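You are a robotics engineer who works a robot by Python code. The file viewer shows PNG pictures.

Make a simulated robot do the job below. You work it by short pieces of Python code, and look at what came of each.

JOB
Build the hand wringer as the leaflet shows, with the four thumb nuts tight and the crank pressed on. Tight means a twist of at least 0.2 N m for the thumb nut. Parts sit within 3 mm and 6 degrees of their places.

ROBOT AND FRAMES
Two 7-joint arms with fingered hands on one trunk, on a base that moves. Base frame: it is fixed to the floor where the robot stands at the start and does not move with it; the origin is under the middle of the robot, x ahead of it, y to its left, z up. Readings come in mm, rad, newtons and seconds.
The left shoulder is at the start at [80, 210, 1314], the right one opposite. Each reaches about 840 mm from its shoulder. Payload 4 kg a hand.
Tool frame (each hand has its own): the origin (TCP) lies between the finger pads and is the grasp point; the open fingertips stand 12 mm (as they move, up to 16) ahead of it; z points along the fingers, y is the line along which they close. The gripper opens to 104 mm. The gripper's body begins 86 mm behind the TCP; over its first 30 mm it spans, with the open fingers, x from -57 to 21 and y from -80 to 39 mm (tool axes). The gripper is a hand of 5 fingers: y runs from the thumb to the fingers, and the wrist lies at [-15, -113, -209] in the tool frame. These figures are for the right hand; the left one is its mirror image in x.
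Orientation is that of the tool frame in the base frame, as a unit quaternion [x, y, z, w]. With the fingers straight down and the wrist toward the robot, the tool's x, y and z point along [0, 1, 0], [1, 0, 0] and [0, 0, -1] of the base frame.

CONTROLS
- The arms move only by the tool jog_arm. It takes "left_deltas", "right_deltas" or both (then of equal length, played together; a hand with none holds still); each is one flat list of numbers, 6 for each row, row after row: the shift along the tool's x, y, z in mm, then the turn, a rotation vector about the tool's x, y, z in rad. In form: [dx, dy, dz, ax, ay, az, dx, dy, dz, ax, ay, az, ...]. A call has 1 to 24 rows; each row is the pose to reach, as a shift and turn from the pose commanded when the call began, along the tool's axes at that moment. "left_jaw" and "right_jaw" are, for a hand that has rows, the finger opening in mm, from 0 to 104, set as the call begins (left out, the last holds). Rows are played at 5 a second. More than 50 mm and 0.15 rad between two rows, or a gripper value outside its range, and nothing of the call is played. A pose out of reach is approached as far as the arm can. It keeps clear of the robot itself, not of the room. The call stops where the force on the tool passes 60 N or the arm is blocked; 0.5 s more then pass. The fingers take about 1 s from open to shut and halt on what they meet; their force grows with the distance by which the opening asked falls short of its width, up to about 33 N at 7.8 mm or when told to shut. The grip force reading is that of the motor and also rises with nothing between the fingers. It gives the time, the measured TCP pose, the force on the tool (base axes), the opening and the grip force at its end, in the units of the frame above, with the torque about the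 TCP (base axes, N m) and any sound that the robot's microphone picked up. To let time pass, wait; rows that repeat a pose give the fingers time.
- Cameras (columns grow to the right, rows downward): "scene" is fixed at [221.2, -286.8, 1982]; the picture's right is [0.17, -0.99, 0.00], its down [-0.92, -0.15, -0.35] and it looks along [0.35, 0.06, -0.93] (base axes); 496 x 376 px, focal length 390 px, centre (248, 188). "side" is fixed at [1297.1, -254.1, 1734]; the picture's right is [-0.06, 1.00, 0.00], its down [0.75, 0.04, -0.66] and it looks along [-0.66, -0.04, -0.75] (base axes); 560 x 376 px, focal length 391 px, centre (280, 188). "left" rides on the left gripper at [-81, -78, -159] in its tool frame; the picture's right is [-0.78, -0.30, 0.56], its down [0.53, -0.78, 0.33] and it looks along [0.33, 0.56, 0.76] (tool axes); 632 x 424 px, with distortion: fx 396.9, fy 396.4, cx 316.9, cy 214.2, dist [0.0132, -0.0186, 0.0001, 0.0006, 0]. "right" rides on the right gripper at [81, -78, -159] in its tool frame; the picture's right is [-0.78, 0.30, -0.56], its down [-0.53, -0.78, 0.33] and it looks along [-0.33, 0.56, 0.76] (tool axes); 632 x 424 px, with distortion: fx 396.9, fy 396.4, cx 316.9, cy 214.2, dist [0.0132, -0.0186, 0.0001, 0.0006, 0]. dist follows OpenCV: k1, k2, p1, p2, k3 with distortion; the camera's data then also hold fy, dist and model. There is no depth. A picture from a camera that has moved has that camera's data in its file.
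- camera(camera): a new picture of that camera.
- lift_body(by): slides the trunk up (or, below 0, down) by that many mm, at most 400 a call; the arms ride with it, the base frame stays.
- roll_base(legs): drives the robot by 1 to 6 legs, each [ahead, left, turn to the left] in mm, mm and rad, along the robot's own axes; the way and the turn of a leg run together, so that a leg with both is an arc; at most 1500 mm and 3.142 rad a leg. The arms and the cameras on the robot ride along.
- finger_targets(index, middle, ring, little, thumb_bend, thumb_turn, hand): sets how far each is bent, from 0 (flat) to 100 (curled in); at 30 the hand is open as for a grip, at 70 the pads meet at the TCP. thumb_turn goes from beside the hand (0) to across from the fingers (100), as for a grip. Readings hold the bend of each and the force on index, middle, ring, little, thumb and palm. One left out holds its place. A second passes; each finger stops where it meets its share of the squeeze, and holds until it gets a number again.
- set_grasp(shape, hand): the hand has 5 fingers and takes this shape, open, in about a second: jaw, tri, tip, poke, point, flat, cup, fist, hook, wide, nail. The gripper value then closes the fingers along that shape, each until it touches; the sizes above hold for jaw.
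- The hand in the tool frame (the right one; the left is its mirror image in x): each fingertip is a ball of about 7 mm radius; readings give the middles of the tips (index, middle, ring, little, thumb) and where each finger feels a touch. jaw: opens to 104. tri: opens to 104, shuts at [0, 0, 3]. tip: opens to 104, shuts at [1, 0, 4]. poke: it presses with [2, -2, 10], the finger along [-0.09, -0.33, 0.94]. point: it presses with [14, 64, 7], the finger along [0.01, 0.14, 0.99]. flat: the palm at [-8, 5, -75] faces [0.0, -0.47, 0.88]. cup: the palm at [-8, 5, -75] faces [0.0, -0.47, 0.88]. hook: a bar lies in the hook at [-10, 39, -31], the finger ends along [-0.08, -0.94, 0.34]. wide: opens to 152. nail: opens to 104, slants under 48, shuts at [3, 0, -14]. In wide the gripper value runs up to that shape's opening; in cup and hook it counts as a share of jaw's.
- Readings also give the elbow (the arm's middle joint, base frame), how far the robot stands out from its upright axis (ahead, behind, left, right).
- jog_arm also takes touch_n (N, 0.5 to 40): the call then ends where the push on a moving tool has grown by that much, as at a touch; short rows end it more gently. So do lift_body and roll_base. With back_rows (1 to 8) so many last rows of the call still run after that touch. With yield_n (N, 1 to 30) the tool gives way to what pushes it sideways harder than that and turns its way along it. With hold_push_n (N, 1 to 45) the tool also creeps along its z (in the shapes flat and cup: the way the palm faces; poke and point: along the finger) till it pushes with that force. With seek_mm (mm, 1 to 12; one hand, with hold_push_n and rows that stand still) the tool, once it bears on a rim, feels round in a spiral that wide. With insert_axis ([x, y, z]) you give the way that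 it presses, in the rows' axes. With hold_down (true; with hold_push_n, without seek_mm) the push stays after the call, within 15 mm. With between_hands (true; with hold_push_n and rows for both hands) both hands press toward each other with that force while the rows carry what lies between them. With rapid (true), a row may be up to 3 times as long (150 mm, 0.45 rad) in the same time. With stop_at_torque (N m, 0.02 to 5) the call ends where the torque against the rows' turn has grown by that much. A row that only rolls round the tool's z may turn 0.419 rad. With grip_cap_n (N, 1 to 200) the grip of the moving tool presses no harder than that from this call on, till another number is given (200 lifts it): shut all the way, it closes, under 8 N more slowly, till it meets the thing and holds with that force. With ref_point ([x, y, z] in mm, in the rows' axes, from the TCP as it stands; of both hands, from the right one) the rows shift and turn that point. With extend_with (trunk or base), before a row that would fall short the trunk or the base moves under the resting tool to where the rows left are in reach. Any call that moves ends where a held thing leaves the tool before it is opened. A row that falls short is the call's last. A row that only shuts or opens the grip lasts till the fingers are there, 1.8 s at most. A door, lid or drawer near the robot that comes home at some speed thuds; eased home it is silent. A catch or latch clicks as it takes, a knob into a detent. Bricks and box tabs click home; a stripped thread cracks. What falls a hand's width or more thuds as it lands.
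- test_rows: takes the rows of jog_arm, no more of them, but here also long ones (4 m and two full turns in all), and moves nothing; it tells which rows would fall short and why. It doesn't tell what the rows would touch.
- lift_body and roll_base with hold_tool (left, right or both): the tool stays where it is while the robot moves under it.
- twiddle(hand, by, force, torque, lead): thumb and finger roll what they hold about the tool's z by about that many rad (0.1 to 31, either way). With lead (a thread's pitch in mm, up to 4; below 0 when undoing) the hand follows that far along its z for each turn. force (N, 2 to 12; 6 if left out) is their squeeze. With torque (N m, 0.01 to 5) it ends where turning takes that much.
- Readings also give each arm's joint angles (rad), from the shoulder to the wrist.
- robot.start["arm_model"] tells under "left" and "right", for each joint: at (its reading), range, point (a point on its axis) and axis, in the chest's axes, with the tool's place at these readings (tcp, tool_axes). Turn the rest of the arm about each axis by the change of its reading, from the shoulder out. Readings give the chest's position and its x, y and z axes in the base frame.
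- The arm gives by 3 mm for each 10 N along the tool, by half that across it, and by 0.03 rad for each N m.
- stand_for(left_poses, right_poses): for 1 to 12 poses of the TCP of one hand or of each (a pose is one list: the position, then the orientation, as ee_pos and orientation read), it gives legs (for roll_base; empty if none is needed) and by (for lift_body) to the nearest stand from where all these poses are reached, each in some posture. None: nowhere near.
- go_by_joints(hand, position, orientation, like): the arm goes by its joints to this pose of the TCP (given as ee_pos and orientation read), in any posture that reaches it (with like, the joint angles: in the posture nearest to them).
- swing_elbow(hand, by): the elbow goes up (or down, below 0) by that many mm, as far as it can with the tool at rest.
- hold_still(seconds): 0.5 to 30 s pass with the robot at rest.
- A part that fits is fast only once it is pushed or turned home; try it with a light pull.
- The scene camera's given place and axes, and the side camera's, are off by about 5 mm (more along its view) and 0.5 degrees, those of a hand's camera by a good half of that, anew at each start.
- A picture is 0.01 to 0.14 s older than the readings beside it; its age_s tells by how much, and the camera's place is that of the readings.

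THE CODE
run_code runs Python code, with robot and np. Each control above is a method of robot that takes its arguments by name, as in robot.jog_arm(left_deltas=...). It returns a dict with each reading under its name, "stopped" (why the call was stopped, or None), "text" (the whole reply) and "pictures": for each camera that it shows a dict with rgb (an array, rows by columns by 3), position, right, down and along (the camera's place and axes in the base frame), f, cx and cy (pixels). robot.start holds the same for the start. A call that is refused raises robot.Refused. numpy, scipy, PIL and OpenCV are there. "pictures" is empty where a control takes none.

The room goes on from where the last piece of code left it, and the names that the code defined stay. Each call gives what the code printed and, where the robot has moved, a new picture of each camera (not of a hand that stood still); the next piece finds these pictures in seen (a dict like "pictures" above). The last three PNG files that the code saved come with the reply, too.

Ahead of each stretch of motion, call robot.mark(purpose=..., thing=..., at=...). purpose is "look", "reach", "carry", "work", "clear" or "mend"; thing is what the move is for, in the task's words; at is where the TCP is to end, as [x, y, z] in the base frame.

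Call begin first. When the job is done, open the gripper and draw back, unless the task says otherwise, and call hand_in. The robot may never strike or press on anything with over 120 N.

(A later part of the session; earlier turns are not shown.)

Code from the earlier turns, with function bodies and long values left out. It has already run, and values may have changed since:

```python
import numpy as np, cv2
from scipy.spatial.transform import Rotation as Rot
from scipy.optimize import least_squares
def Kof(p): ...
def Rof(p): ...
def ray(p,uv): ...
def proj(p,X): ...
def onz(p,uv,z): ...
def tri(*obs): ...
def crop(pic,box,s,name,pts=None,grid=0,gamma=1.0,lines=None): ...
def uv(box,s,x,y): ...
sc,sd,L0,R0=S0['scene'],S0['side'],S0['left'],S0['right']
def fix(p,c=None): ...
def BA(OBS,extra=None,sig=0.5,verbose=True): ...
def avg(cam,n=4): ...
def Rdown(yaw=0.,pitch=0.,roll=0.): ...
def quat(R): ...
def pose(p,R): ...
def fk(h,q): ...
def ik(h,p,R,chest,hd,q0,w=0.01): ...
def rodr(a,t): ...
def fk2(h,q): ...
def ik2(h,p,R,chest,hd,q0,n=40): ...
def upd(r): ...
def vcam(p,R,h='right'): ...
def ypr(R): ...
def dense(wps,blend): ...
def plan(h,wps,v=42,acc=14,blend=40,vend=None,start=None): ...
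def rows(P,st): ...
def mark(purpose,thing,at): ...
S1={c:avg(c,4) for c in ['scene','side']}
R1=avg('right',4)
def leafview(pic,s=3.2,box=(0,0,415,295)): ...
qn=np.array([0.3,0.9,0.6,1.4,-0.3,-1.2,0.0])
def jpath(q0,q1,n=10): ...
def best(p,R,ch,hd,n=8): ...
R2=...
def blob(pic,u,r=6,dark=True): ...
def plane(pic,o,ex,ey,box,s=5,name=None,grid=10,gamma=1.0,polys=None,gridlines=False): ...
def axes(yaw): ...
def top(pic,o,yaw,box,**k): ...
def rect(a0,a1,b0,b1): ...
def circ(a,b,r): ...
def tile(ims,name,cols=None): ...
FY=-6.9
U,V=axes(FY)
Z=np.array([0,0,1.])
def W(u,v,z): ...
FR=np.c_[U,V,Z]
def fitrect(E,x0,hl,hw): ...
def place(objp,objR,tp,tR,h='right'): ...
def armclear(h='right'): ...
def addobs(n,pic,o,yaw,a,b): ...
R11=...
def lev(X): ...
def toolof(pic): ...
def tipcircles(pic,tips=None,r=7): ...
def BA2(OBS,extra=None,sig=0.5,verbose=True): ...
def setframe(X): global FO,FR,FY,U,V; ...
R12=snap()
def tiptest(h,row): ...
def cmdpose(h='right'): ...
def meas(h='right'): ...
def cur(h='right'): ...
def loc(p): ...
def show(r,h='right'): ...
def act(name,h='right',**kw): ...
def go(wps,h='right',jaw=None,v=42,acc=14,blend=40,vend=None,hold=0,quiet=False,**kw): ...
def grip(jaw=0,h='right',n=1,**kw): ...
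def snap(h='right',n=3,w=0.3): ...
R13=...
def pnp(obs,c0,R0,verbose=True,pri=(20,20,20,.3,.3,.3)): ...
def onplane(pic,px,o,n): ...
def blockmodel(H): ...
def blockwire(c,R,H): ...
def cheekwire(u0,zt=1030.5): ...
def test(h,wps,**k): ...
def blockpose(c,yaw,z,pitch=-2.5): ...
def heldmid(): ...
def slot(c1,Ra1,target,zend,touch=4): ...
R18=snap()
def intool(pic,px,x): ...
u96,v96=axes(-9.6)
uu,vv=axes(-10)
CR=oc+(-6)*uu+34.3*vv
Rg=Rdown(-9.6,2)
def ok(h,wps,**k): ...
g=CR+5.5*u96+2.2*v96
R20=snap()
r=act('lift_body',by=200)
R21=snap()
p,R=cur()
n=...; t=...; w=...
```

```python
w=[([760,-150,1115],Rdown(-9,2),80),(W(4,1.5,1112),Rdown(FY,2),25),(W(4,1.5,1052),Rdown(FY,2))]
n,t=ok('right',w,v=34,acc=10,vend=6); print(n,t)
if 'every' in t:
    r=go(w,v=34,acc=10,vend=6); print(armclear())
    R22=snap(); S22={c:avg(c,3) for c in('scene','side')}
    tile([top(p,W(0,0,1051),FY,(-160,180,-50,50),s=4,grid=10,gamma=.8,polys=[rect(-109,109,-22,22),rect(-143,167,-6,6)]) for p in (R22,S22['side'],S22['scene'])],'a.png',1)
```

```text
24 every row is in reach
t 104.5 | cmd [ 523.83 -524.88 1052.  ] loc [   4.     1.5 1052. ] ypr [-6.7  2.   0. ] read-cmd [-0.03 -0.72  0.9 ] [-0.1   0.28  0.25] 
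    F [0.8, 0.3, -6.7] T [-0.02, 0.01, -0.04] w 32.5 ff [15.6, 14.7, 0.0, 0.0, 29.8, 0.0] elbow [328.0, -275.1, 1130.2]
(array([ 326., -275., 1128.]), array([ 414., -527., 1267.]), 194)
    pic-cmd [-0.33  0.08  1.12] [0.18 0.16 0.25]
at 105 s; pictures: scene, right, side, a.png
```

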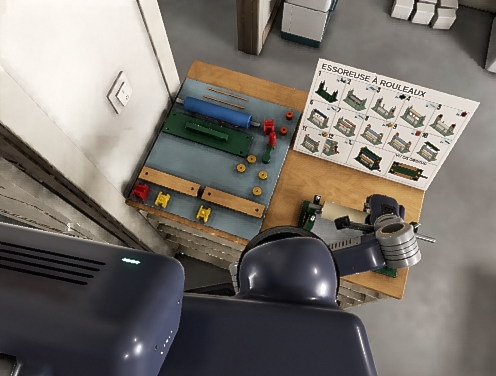

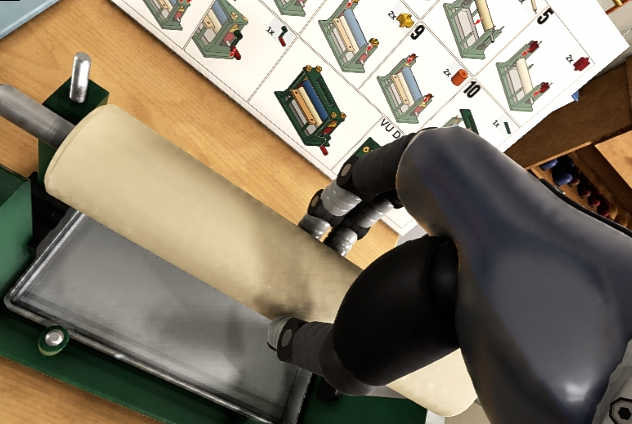

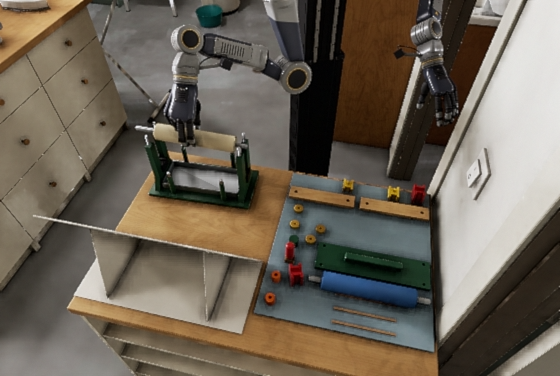

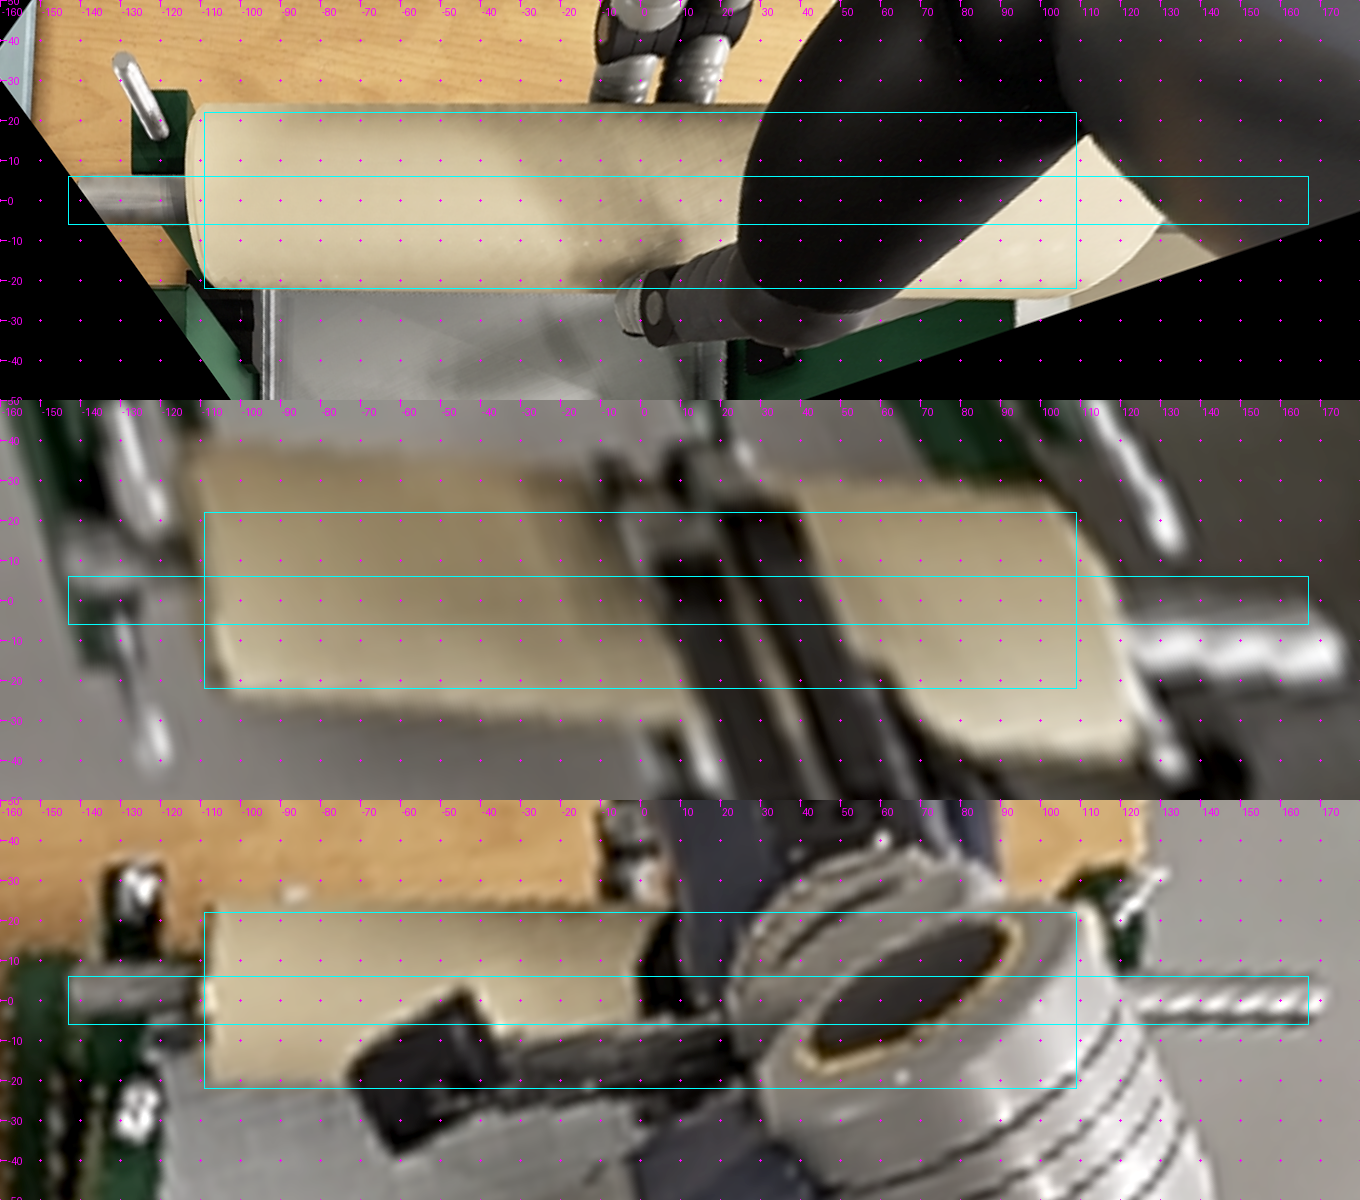

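```python
def fitcyl(E,x0,Rb0=22):
    "E: (pic,z,u,v,radius or None,sign,weight); axis by v and z at u=0 and their slopes"
    def f(x):
        c=W(0,x[0],x[1]); a=U+V*x[2]/100+Z*x[3]/100; a/=np.linalg.norm(a); r=[]
        for pic,z,u,v,rad,sg,wt in E:
            o=fix(pic)['position']; d=W(u,v,z)-o; n=np.cross(a,d); n/=np.linalg.norm(n); n*=np.sign(n@V)
            r.append(wt*((o-c)@n-sg*(x[4] if rad is None else rad)))
        return np.array(r)
    s=least_squares(f,list(x0)+[Rb0]); print('axis',s.x,'res',s.fun); return s.x
sdp,scp=S22['side'],S22['scene']
E=[(R22,1051,u,v,rad,sg,1) for u,v,rad,sg in [(-100,24.3,None,1),(30,24.3,None,1),(-100,-22.2,None,-1),(-10,-23,None,-1),(90,-24.5,None,-1),(-130,6.3,6,1),(-130,-5.7,6,-1),(135,-8.3,6,-1)]]
E+=[(sdp,1051,u,v,rad,sg,.4) for u,v,rad,sg in [(-100,37,None,1),(90,30,None,1),(-95,-26,None,-1),(100,-41,None,-1),(150,-12,0,0),(-135,10,0,0)]]
E+=[(scp,1051,u,v,rad,sg,.4) for u,v,rad,sg in [(-100,22,None,1),(-20,23,None,1),(-100,-22,None,-1),(-135,3,0,0),(150,-0.3,0,0)]]
x=fitcyl(E,[0,1051,0,0])
def rollerpose(x,u0):
    a=U+V*x[2]/100+Z*x[3]/100; a/=np.linalg.norm(a); b=np.cross(Z,a); b/=np.linalg.norm(b)
    return W(0,x[0],x[1])+a*u0,np.c_[a,b,np.cross(a,b)]
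def ring(c,R,u,r): return [c+R@np.array([u,a,b]) for a,b in circ(0,0,r)]
c,Rr=rollerpose(x,0)
tile([crop(fix(R22),(0,40,150,240),5,None,gamma=.8,lines=[ring(c,Rr,-109,x[4])]+cheekwire(-125)),crop(fix(R22),(390,330,500,424),5,None,gamma=.8,lines=[ring(c,Rr,109,x[4])])],'a.png')
```

```text
axis [  -0.31 1050.21   -2.48    4.11   21.72] res [-0.26 -0.27 -0.05  0.22 -0.1  -0.26  0.4  -0.11 -0.22  1.37 -0.28 -0.66 -0.65  0.1  -0.57  0.08  0.1   0.83  0.69]
at 105 s; pictures: a.png
```

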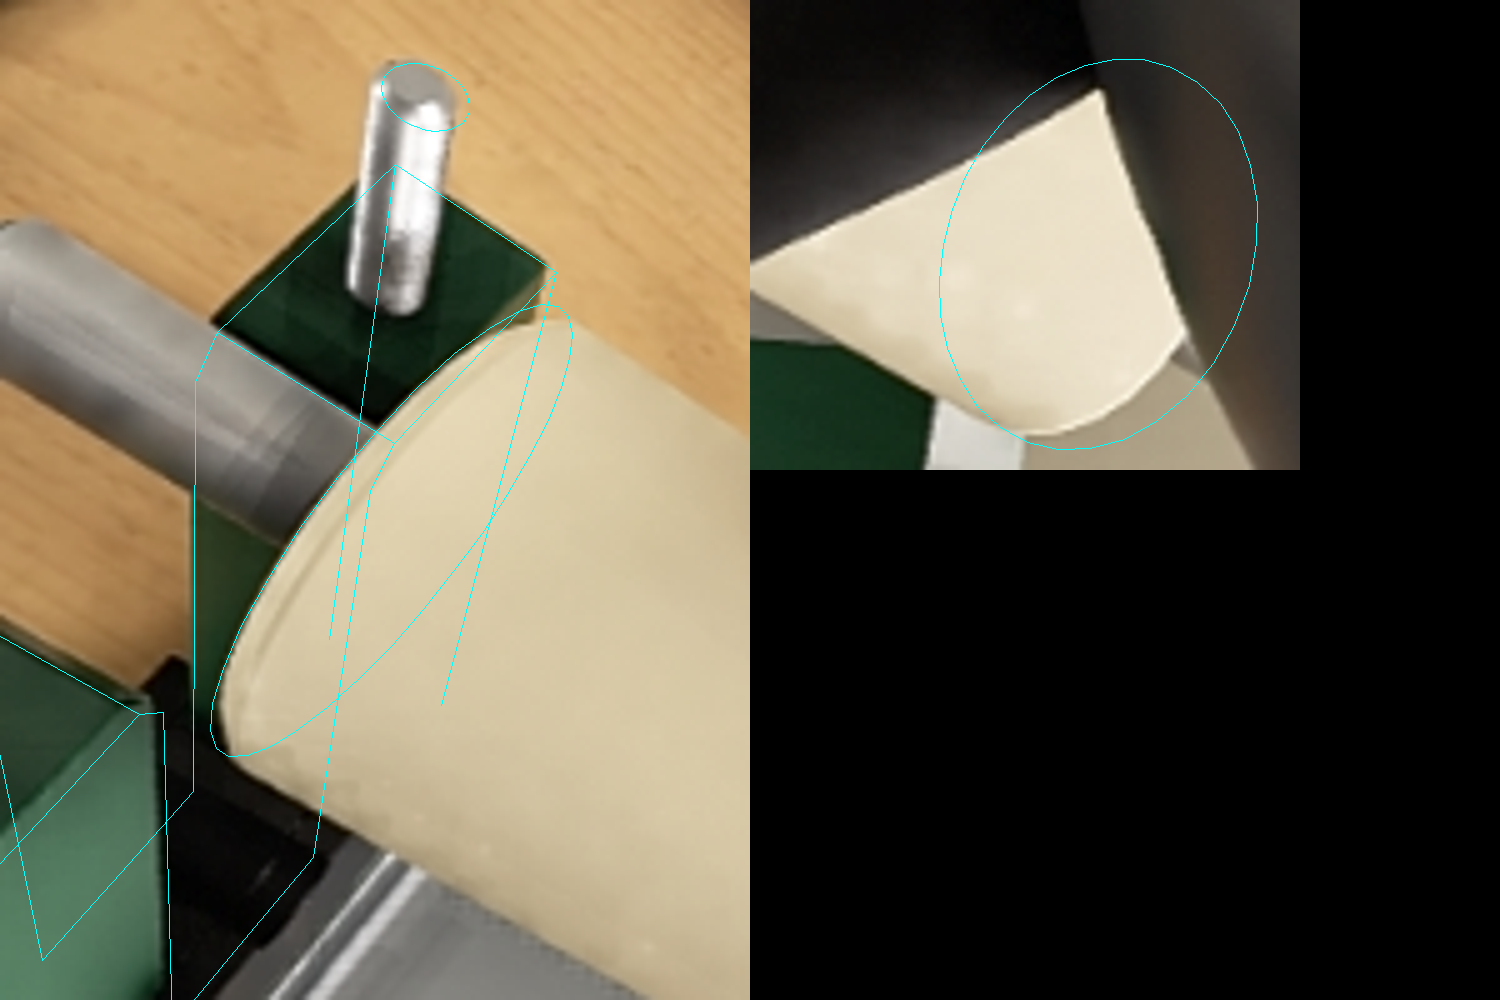

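```python
c,Rr=rollerpose(x,-0.3)
pt,Rt=place(c,Rr,W(-0.5,0,1040),FR); print(loc(pt),ypr(Rt))
r=go([(pt,Rt)],v=5,acc=4,quiet=True)
r=go([(pt-Z*72,Rt)],v=8,acc=5,touch_n=4); print(armclear())
R23=snap(); S23={c:avg(c,3) for c in('scene','side')}
tile([top(p,W(0,0,968),FY,(-160,180,-50,50),s=4,grid=10,gamma=.8,polys=[rect(-109,109,-22,22),rect(-143,167,-6,6)]) for p in (R23,S23['side'])],'a.png',1)
crop(fix(R23),(0,40,200,280),4.5,'b.png',gamma=.6,lines=[ring(W(-0.5,0,968),FR,-108.7,21.7)]+blockwire(W(-125,0,943),FR,24))
```

```text
[   3.82    1.91 1041.62] [-5.2  1.9  2.4]
t 109.4 | cmd [ 524.26 -524.75  969.62] loc [  3.82   1.91 969.62] ypr [-5.2  1.9  2.4] read-cmd [-0.26  2.15  0.38] [-0.17 -0.04 -0.24] 
    F [0.2, 0.1, -5.9] T [0.01, 0.0, 0.02] w 32.5 ff [14.4, 16.1, 0.1, 0.1, 30.2, 0.0] elbow [355.9, -244.9, 1139.6]
(array([ 354., -243., 1140.]), array([ 413., -535., 1184.]), 162)
    pic-cmd [-1.09  1.9   1.39] [-0.02  0.06 -0.13]
at 109 s; pictures: scene, right, side, a.png, b.png
```

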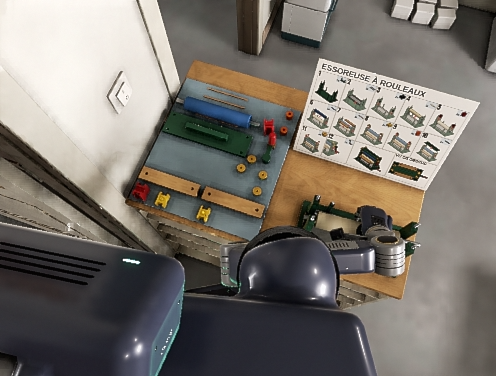

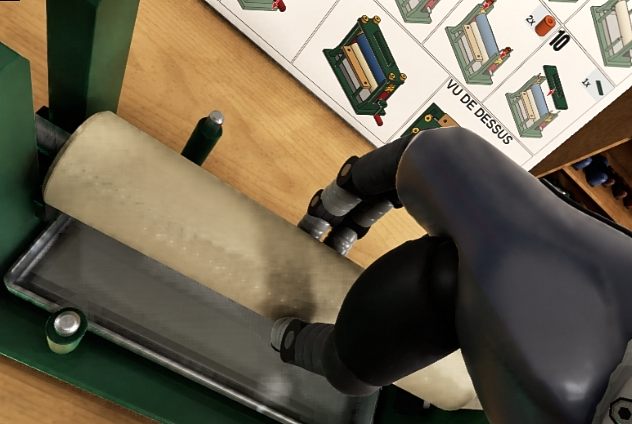

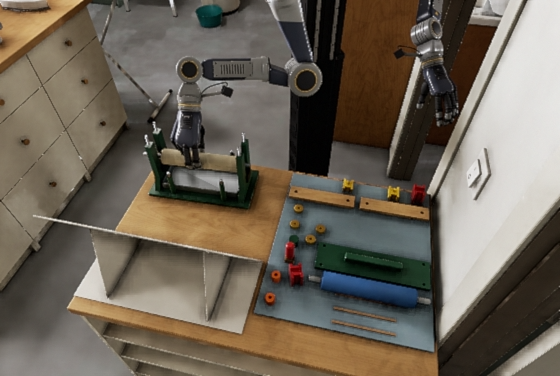

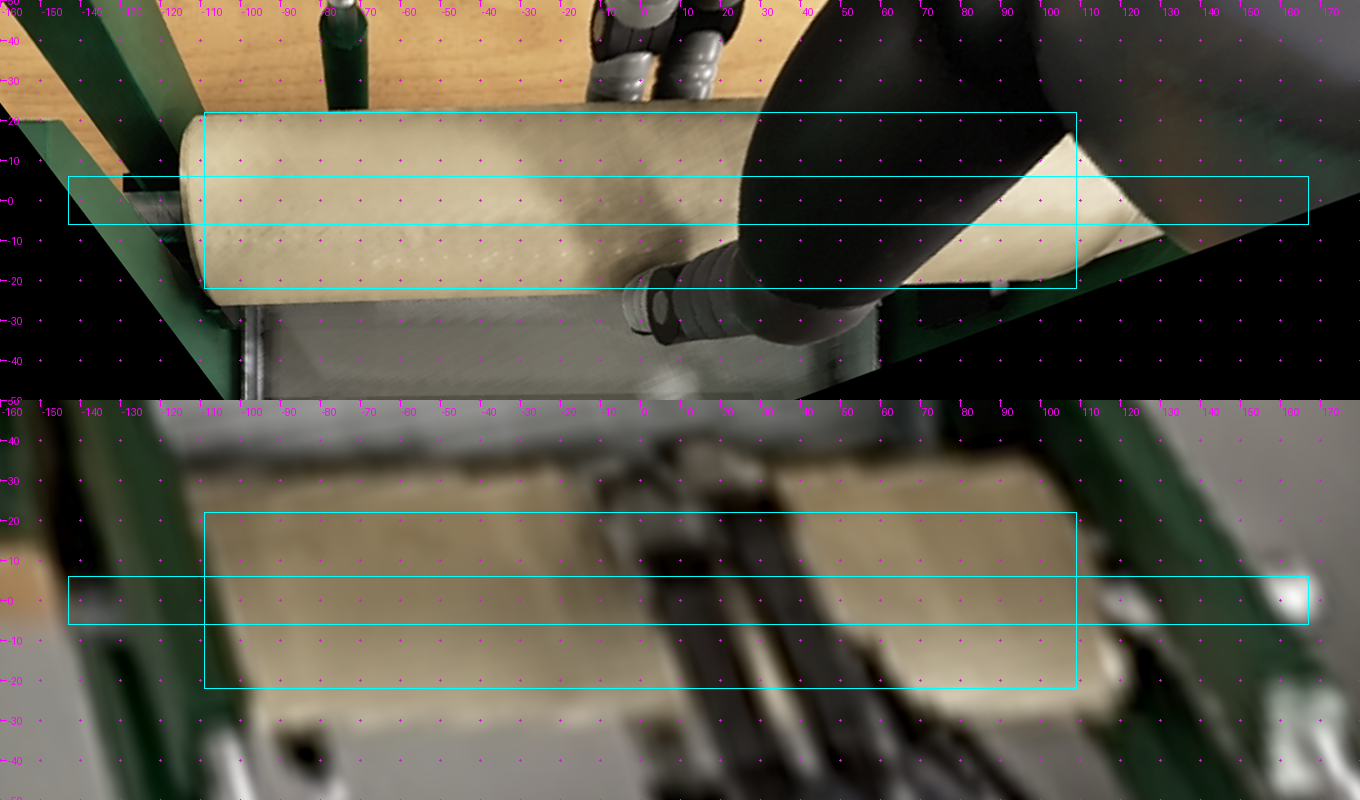

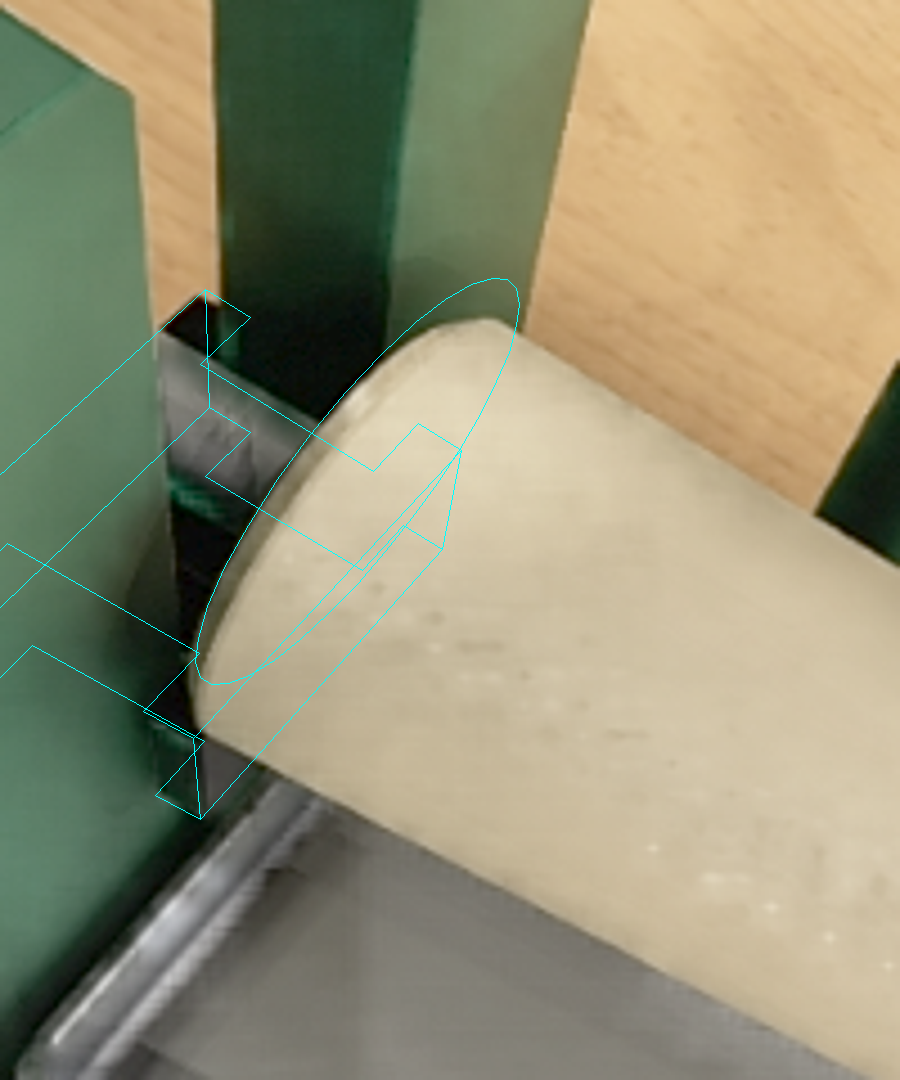

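```python
p,R=cur(); R2_=Rot.from_euler('z',-1.5,degrees=True).as_matrix()@R
r=go([(p-Z*14+0.3*U,R2_,3),(p-Z*32+0.3*U,R2_)],v=4,acc=4,touch_n=6)
R24=snap(); S24={c:avg(c,3) for c in('scene','side')}
tile([top(p,W(0,0,942),FY,(-160,180,-50,50),s=4,grid=10,gamma=.8,polys=[rect(-109,109,-22,22),rect(-143,167,-6,6)]) for p in (R24,S24['side'])],'a.png',1)
```

```text
t 111.7 | cmd [ 524.05 -525.05  945.5 ] loc [  4.15   1.74 945.5 ] ypr [-6.7  2.   2.3] read-cmd [-0.75  0.55  2.1 ] [-0.1   0.19  0.05] 
    F [-0.6, 0.8, -4.5] T [0.0, 0.02, -0.01] w 32.5 ff [14.9, 15.4, 0.0, 0.0, 30.6, 0.0] elbow [358.9, -238.1, 1141.1]
   > stopped in row 9 (right hand): the force on the tool changed by as much as was asked; the commanded pose now lies on the row's line, as far along as the tool got
    pic-cmd [-0.02  1.63  1.15] [-0.02  0.08 -0.02]
at 112 s; pictures: scene, right, side, a.png
```

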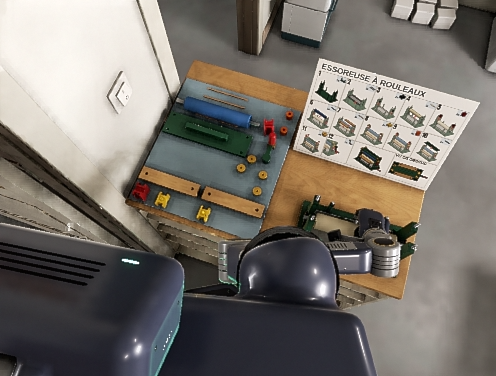

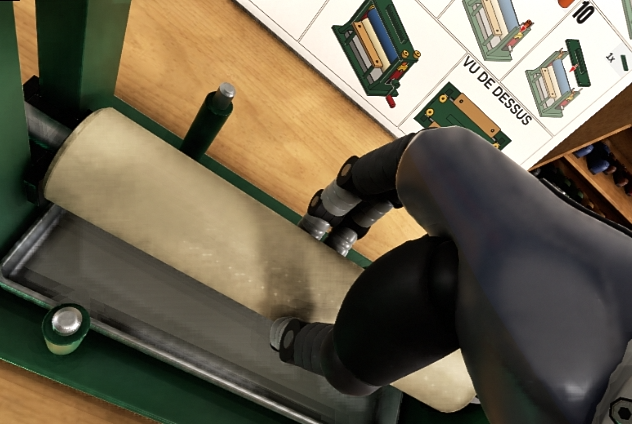

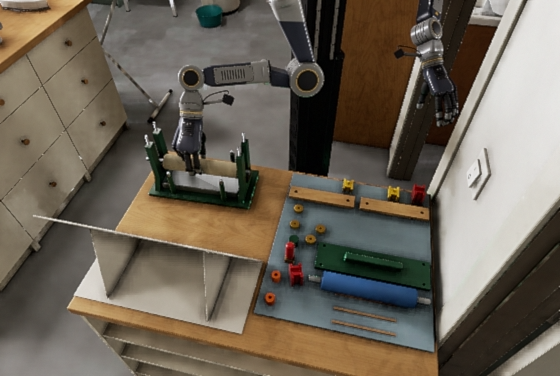

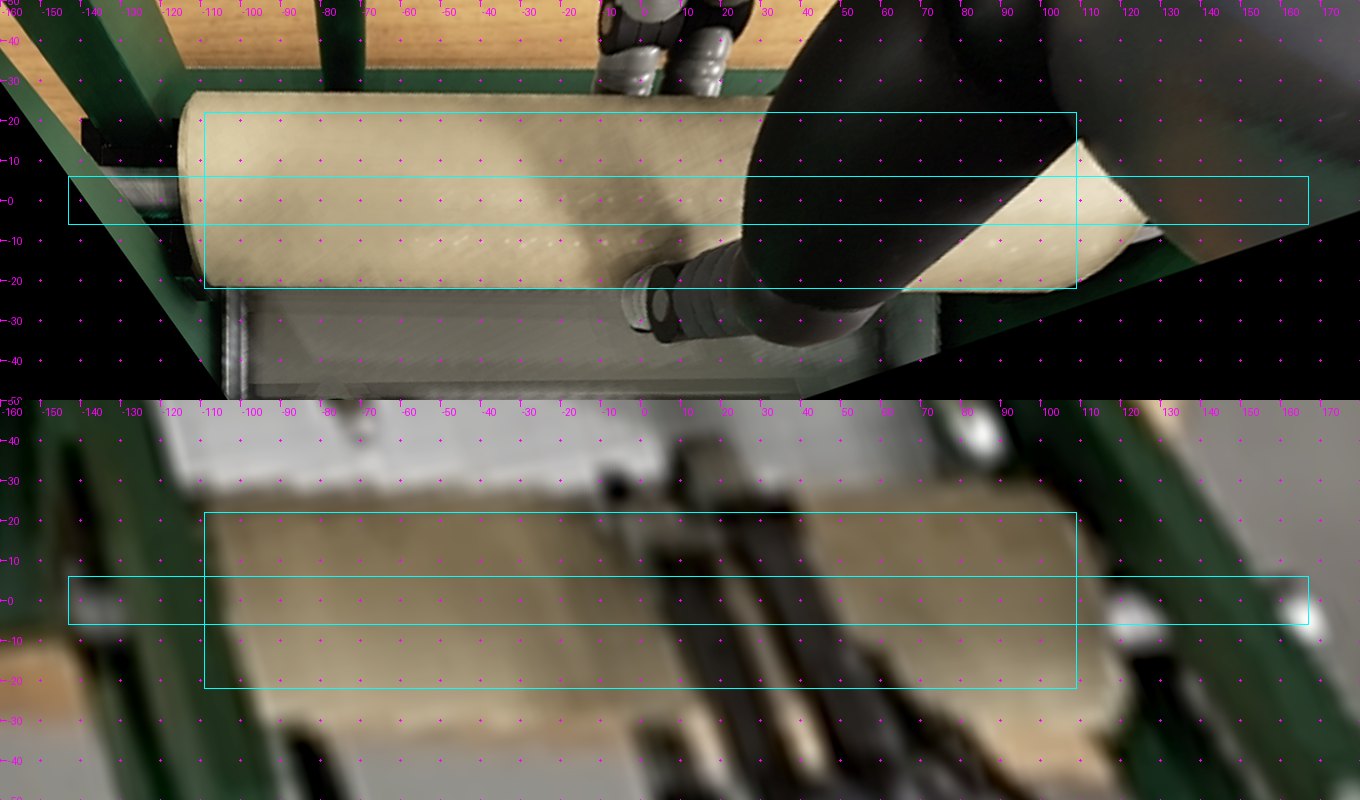

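```python
p,R=cur()
r=go([(p-Z*3+0.9*U,R)],v=2,acc=2,hold=1)
if r['right_ft_force'][2]>-2.5:
    mark('clear','cream roller',W(4,0,1105))
    r=grip(58)
    R25=snap()
    tile([top(R25,W(0,0,942),FY,(-160,180,-50,50),s=4,grid=10,gamma=.8,polys=[rect(-109,109,-22,22),rect(-143,167,-6,6)])],'a.png',1)
    crop(fix(R25),(0,40,200,280),4.5,'b.png',gamma=.5,lines=[ring(W(0,0,942),FR,-108.7,21.7)]+blockwire(W(-125,0,943),FR,24))
```

```text
t 112.9 | cmd [ 523.95 -525.94  942.5 ] loc [  5.05   1.74 942.5 ] ypr [-6.7  2.   2.3] read-cmd [-0.55  1.24  4.7 ] [-0.35  0.13 -0.04] 
    F [-0.6, 1.6, 1.6] T [0.02, -0.04, 0.02] w 32.3 ff [15.2, 15.5, 0.0, 0.0, 30.9, 0.0] elbow [359.2, -241.2, 1140.6]
t 115.9 | cmd [ 523.95 -525.94  942.5 ] loc [  5.05   1.74 942.5 ] ypr [-6.7  2.   2.3] read-cmd [ 1.45 -0.26  3.3 ] [-0.18  0.12 -0.04] 
    F [0.3, -1.0, 0.8] T [0.03, 0.01, -0.01] w 58.7 ff [0.0, 0.0, 0.1, 0.0, 0.1, 0.0] elbow [357.6, -242.2, 1141.7]
    tips [[7.8, 35.6, 4.5], [-10.2, 36.2, 4.0], [-24.9, -6.3, -55.0], [-35.3, -7.6, -61.8], [-0.4, -37.1, 2.3]] [48.0, 48.0, 95.0, 96.0, 47.0, 100.0]
    pic-cmd [-0.78  0.15  3.27] [-0.01  0.14  0.05]
at 116 s; pictures: scene, right, side, a.png, b.png
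```

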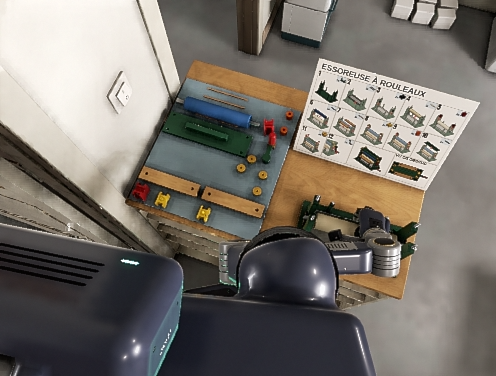

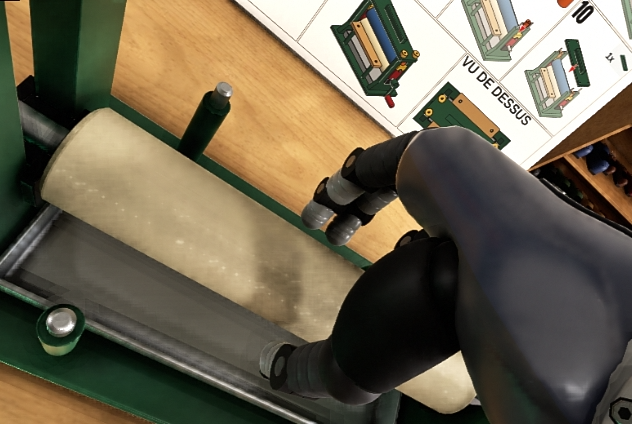

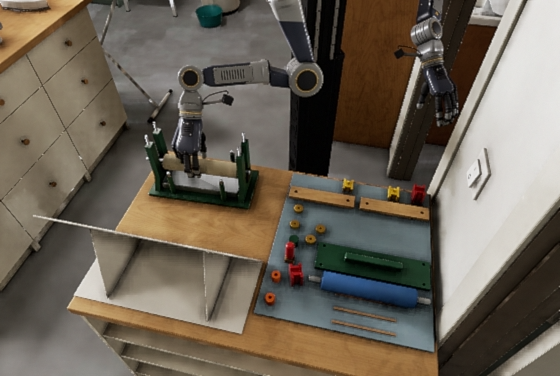

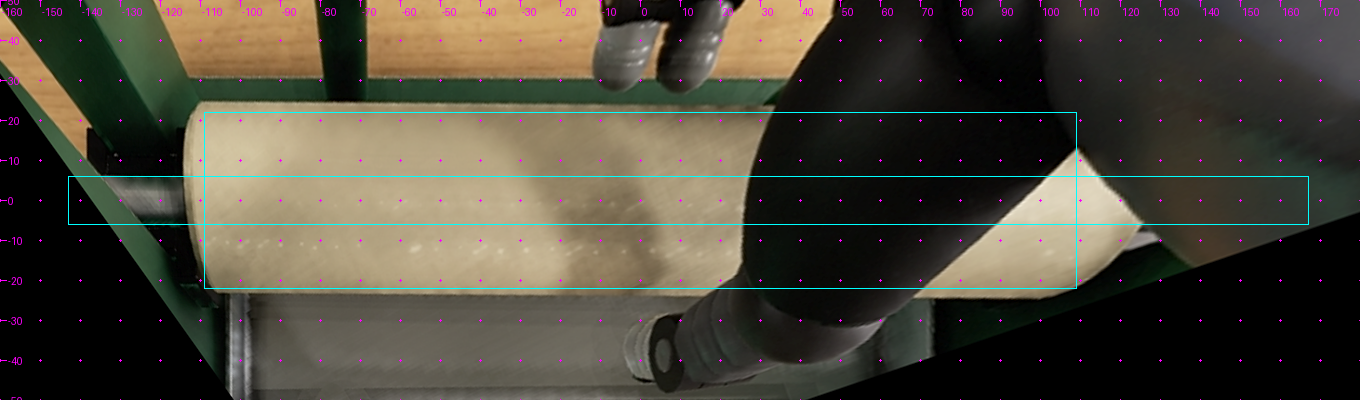

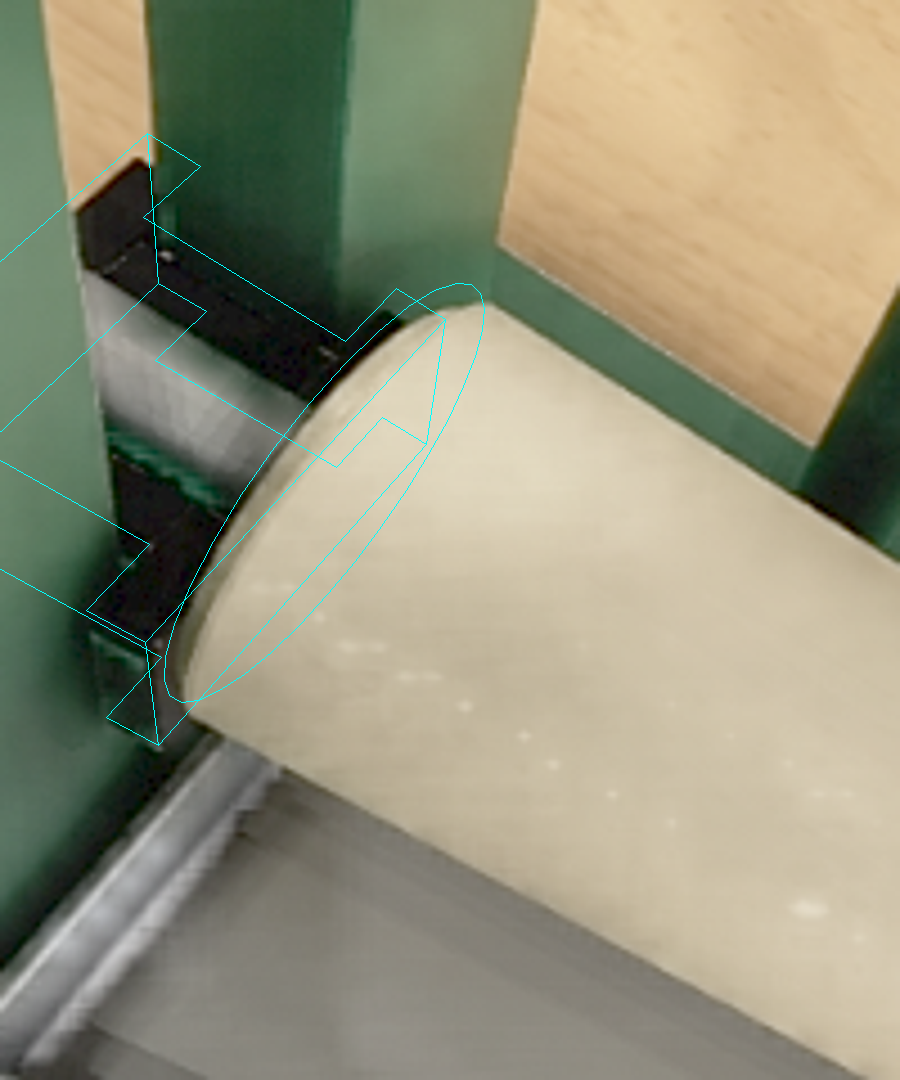

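```python
o2=np.array([829,-240,915.]); o1=np.array([552,95,915.])
tile([top(p,o2,-10,(-60,70,-70,50),s=3.8,grid=10,gamma=.8,polys=[rect(-13.7,13.7,-20,20)]) for p in (R1,R2,L0,S1['scene'],S1['side'],R18)],'a.png',3)
tile([top(p,o1,-10,(-80,50,-50,60),s=3.8,grid=10,gamma=.8,polys=[rect(-13.7,13.7,-20,20)]) for p in (R11,R12,S1['scene'],S1['side'],R13,L0)],'b.png',3)
```

```text
at 116 s; pictures: a.png, b.png
```

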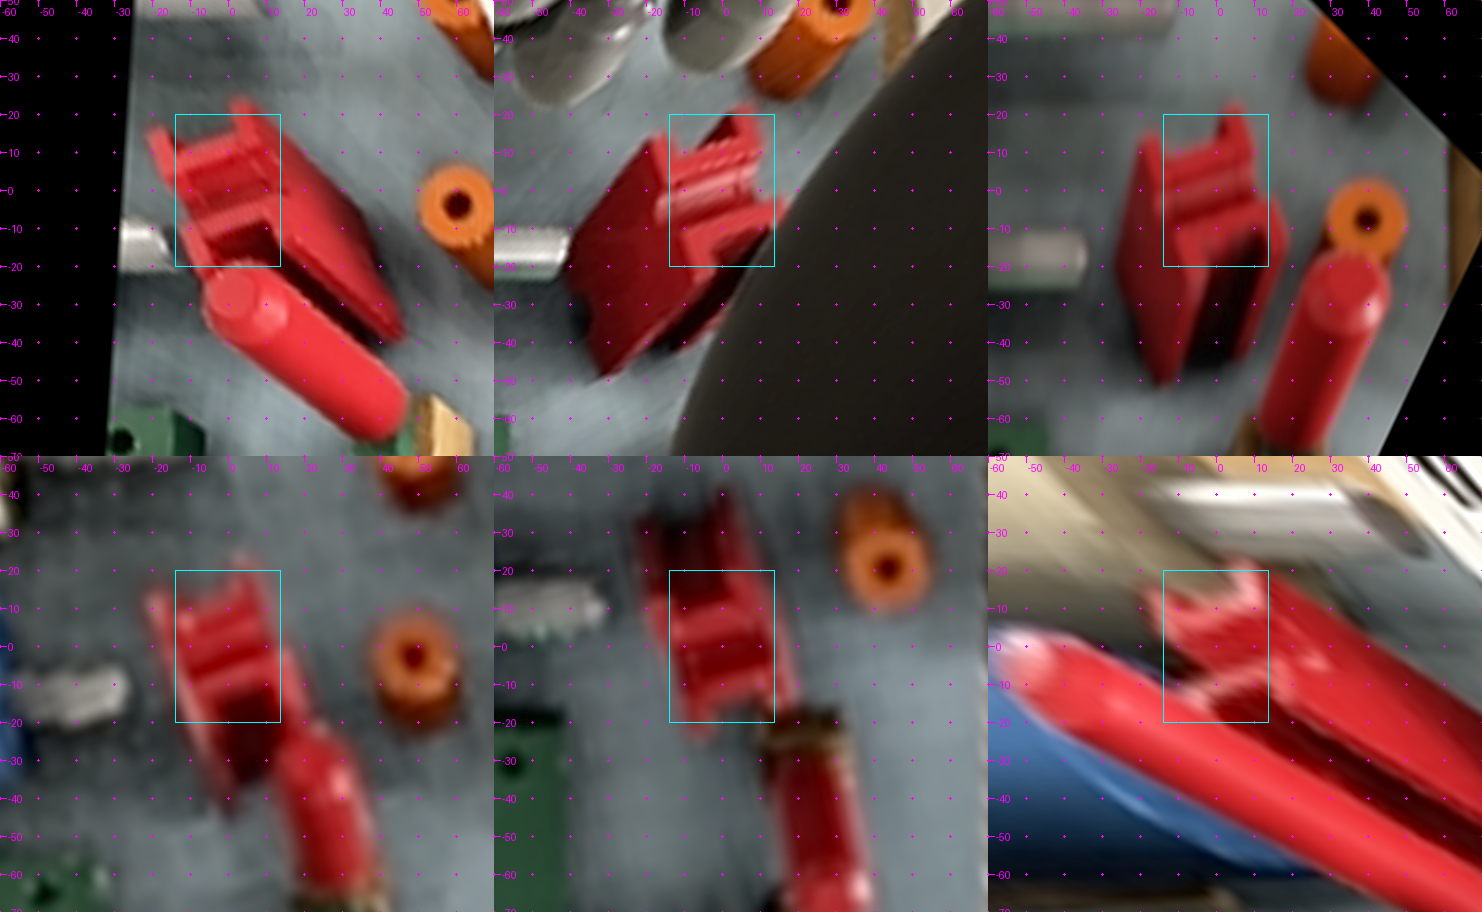

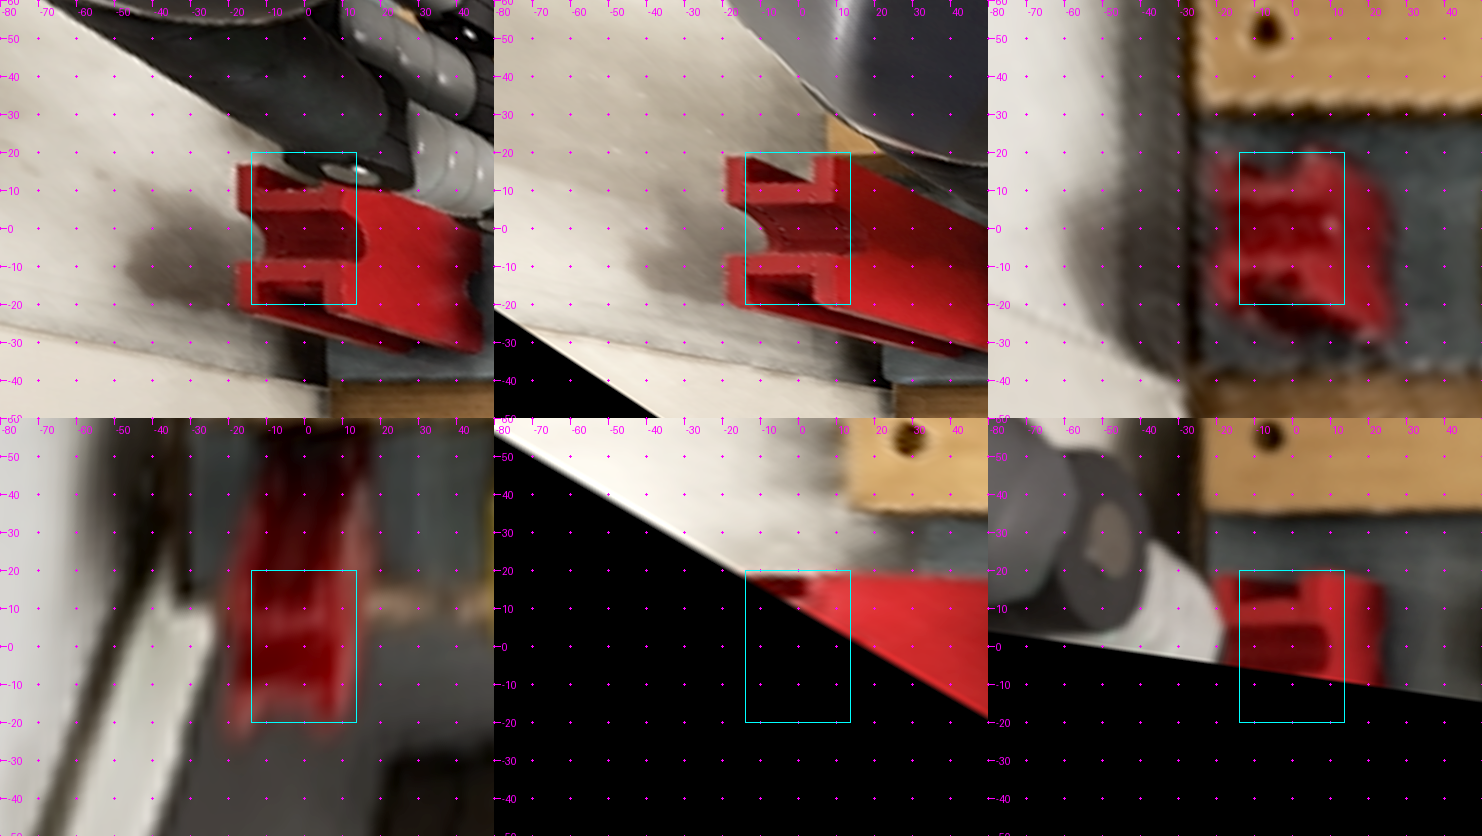

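```python
_snap=snap
def snap(h='right',n=3,w=0.6): return _snap(h,n,w)
RD2=o2-1*uu+0.2*vv
Rg=Rdown(99.5,-2.5,-15); print('tool z',Rg[:,2],'wrist',RD2+Rg@[-15,-113,-209])
g=np.r_[RD2[:2],908.5]
p,R=cur()
w=[(p+Z*160,R,40),([690,-360,1110],Rdown(45,0,-7),100),(g+Z*170,Rg)]
print(ok('right',w))
q,e,Pj,m=ik2('right',g,Rg,np.array([148,-152,1313.]),0.352,qn); print(q,e,Pj[3],Pj[5])
```

```text
tool z [ 0.25  0.09 -0.97] wrist [ 811.76 -365.7  1115.81]
(19, 'every row is in reach')
[ 0.49  0.89 -0.15  0.61  0.85 -1.46 -1.95] 2.475137655105441e-12 [ 511.24 -353.68 1111.04] [ 811.68 -366.11 1109.55]
at 116 s; pictures: scene, side
```

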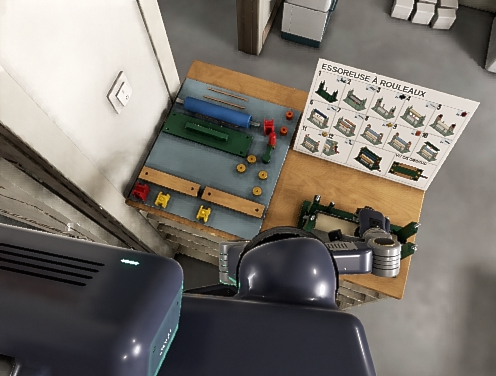

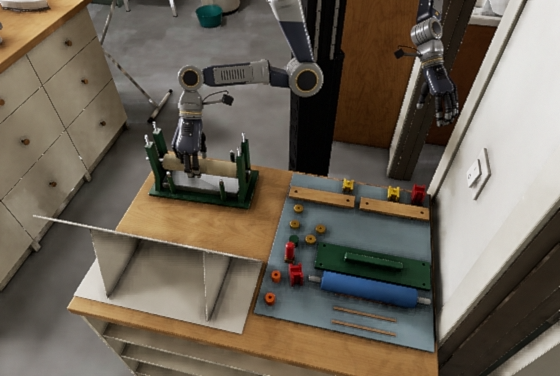

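```python
w=[(p+Z*160,R,40),([690,-350,1110],Rdown(45,0,-7),90),(g+Z*160,Rg,30),(g+Z*105,Rg)]
n,t=ok('right',w); print(n,t)
if 'every' in t:
    mark('reach','red bearing block',g)
    r=go([(p+Z*60,R)]+w,jaw=None,vend=10,blend=20); print(r['right_joint angles'],armclear())
    r=act('lift_body',by=-48); print(armclear())
    R26=snap()
    tile([top(R26,RD2,9.5,(-50,50,-70,50),s=7,grid=10,gamma=.8,polys=[rect(-13.7,13.7,-20,20)])],'a.png')
```

```text
20 every row is in reach
t 121.2 | cmd [ 829.37 -239.05 1013.5 ] loc [-315.31  271.86 1013.5 ] ypr [ 99.5  -2.5 -15. ] read-cmd [0.73 0.85 1.  ] [-0.16  0.02 -0.01] 
    F [0.1, 0.6, -0.1] T [-0.01, 0.0, -0.02] w 58.7 ff [0.0, 0.0, 0.1, 0.1, 0.0, 0.0] elbow [516.1, -286.9, 1226.1]
[0.251, 0.916, 0.583, 0.637, 0.269, -1.56, -2.105] (array([ 518., -286., 1230.]), array([ 808., -364., 1219.]), 194)
t 122.3 | cmd [ 829.17 -238.75  965.26] loc [-315.58  271.63  965.26] ypr [ 99.5  -2.5 -15. ] read-cmd [0.33 0.05 1.64] [-0.16  0.02 -0.01] 
    F [-1.2, 0.6, 0.0] T [-0.01, -0.02, 0.0] w 58.7 ff [0.0, 0.0, 0.1, 0.1, 0.0, 0.1] elbow [521.3, -285.4, 1182.2]
(array([ 518., -285., 1182.]), array([ 808., -363., 1169.]), 155)
    pic-cmd [-2.45  0.94  1.57] [-0.15  0.14  0.17]
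at 122 s; pictures: scene, right, left, side, a.png
```

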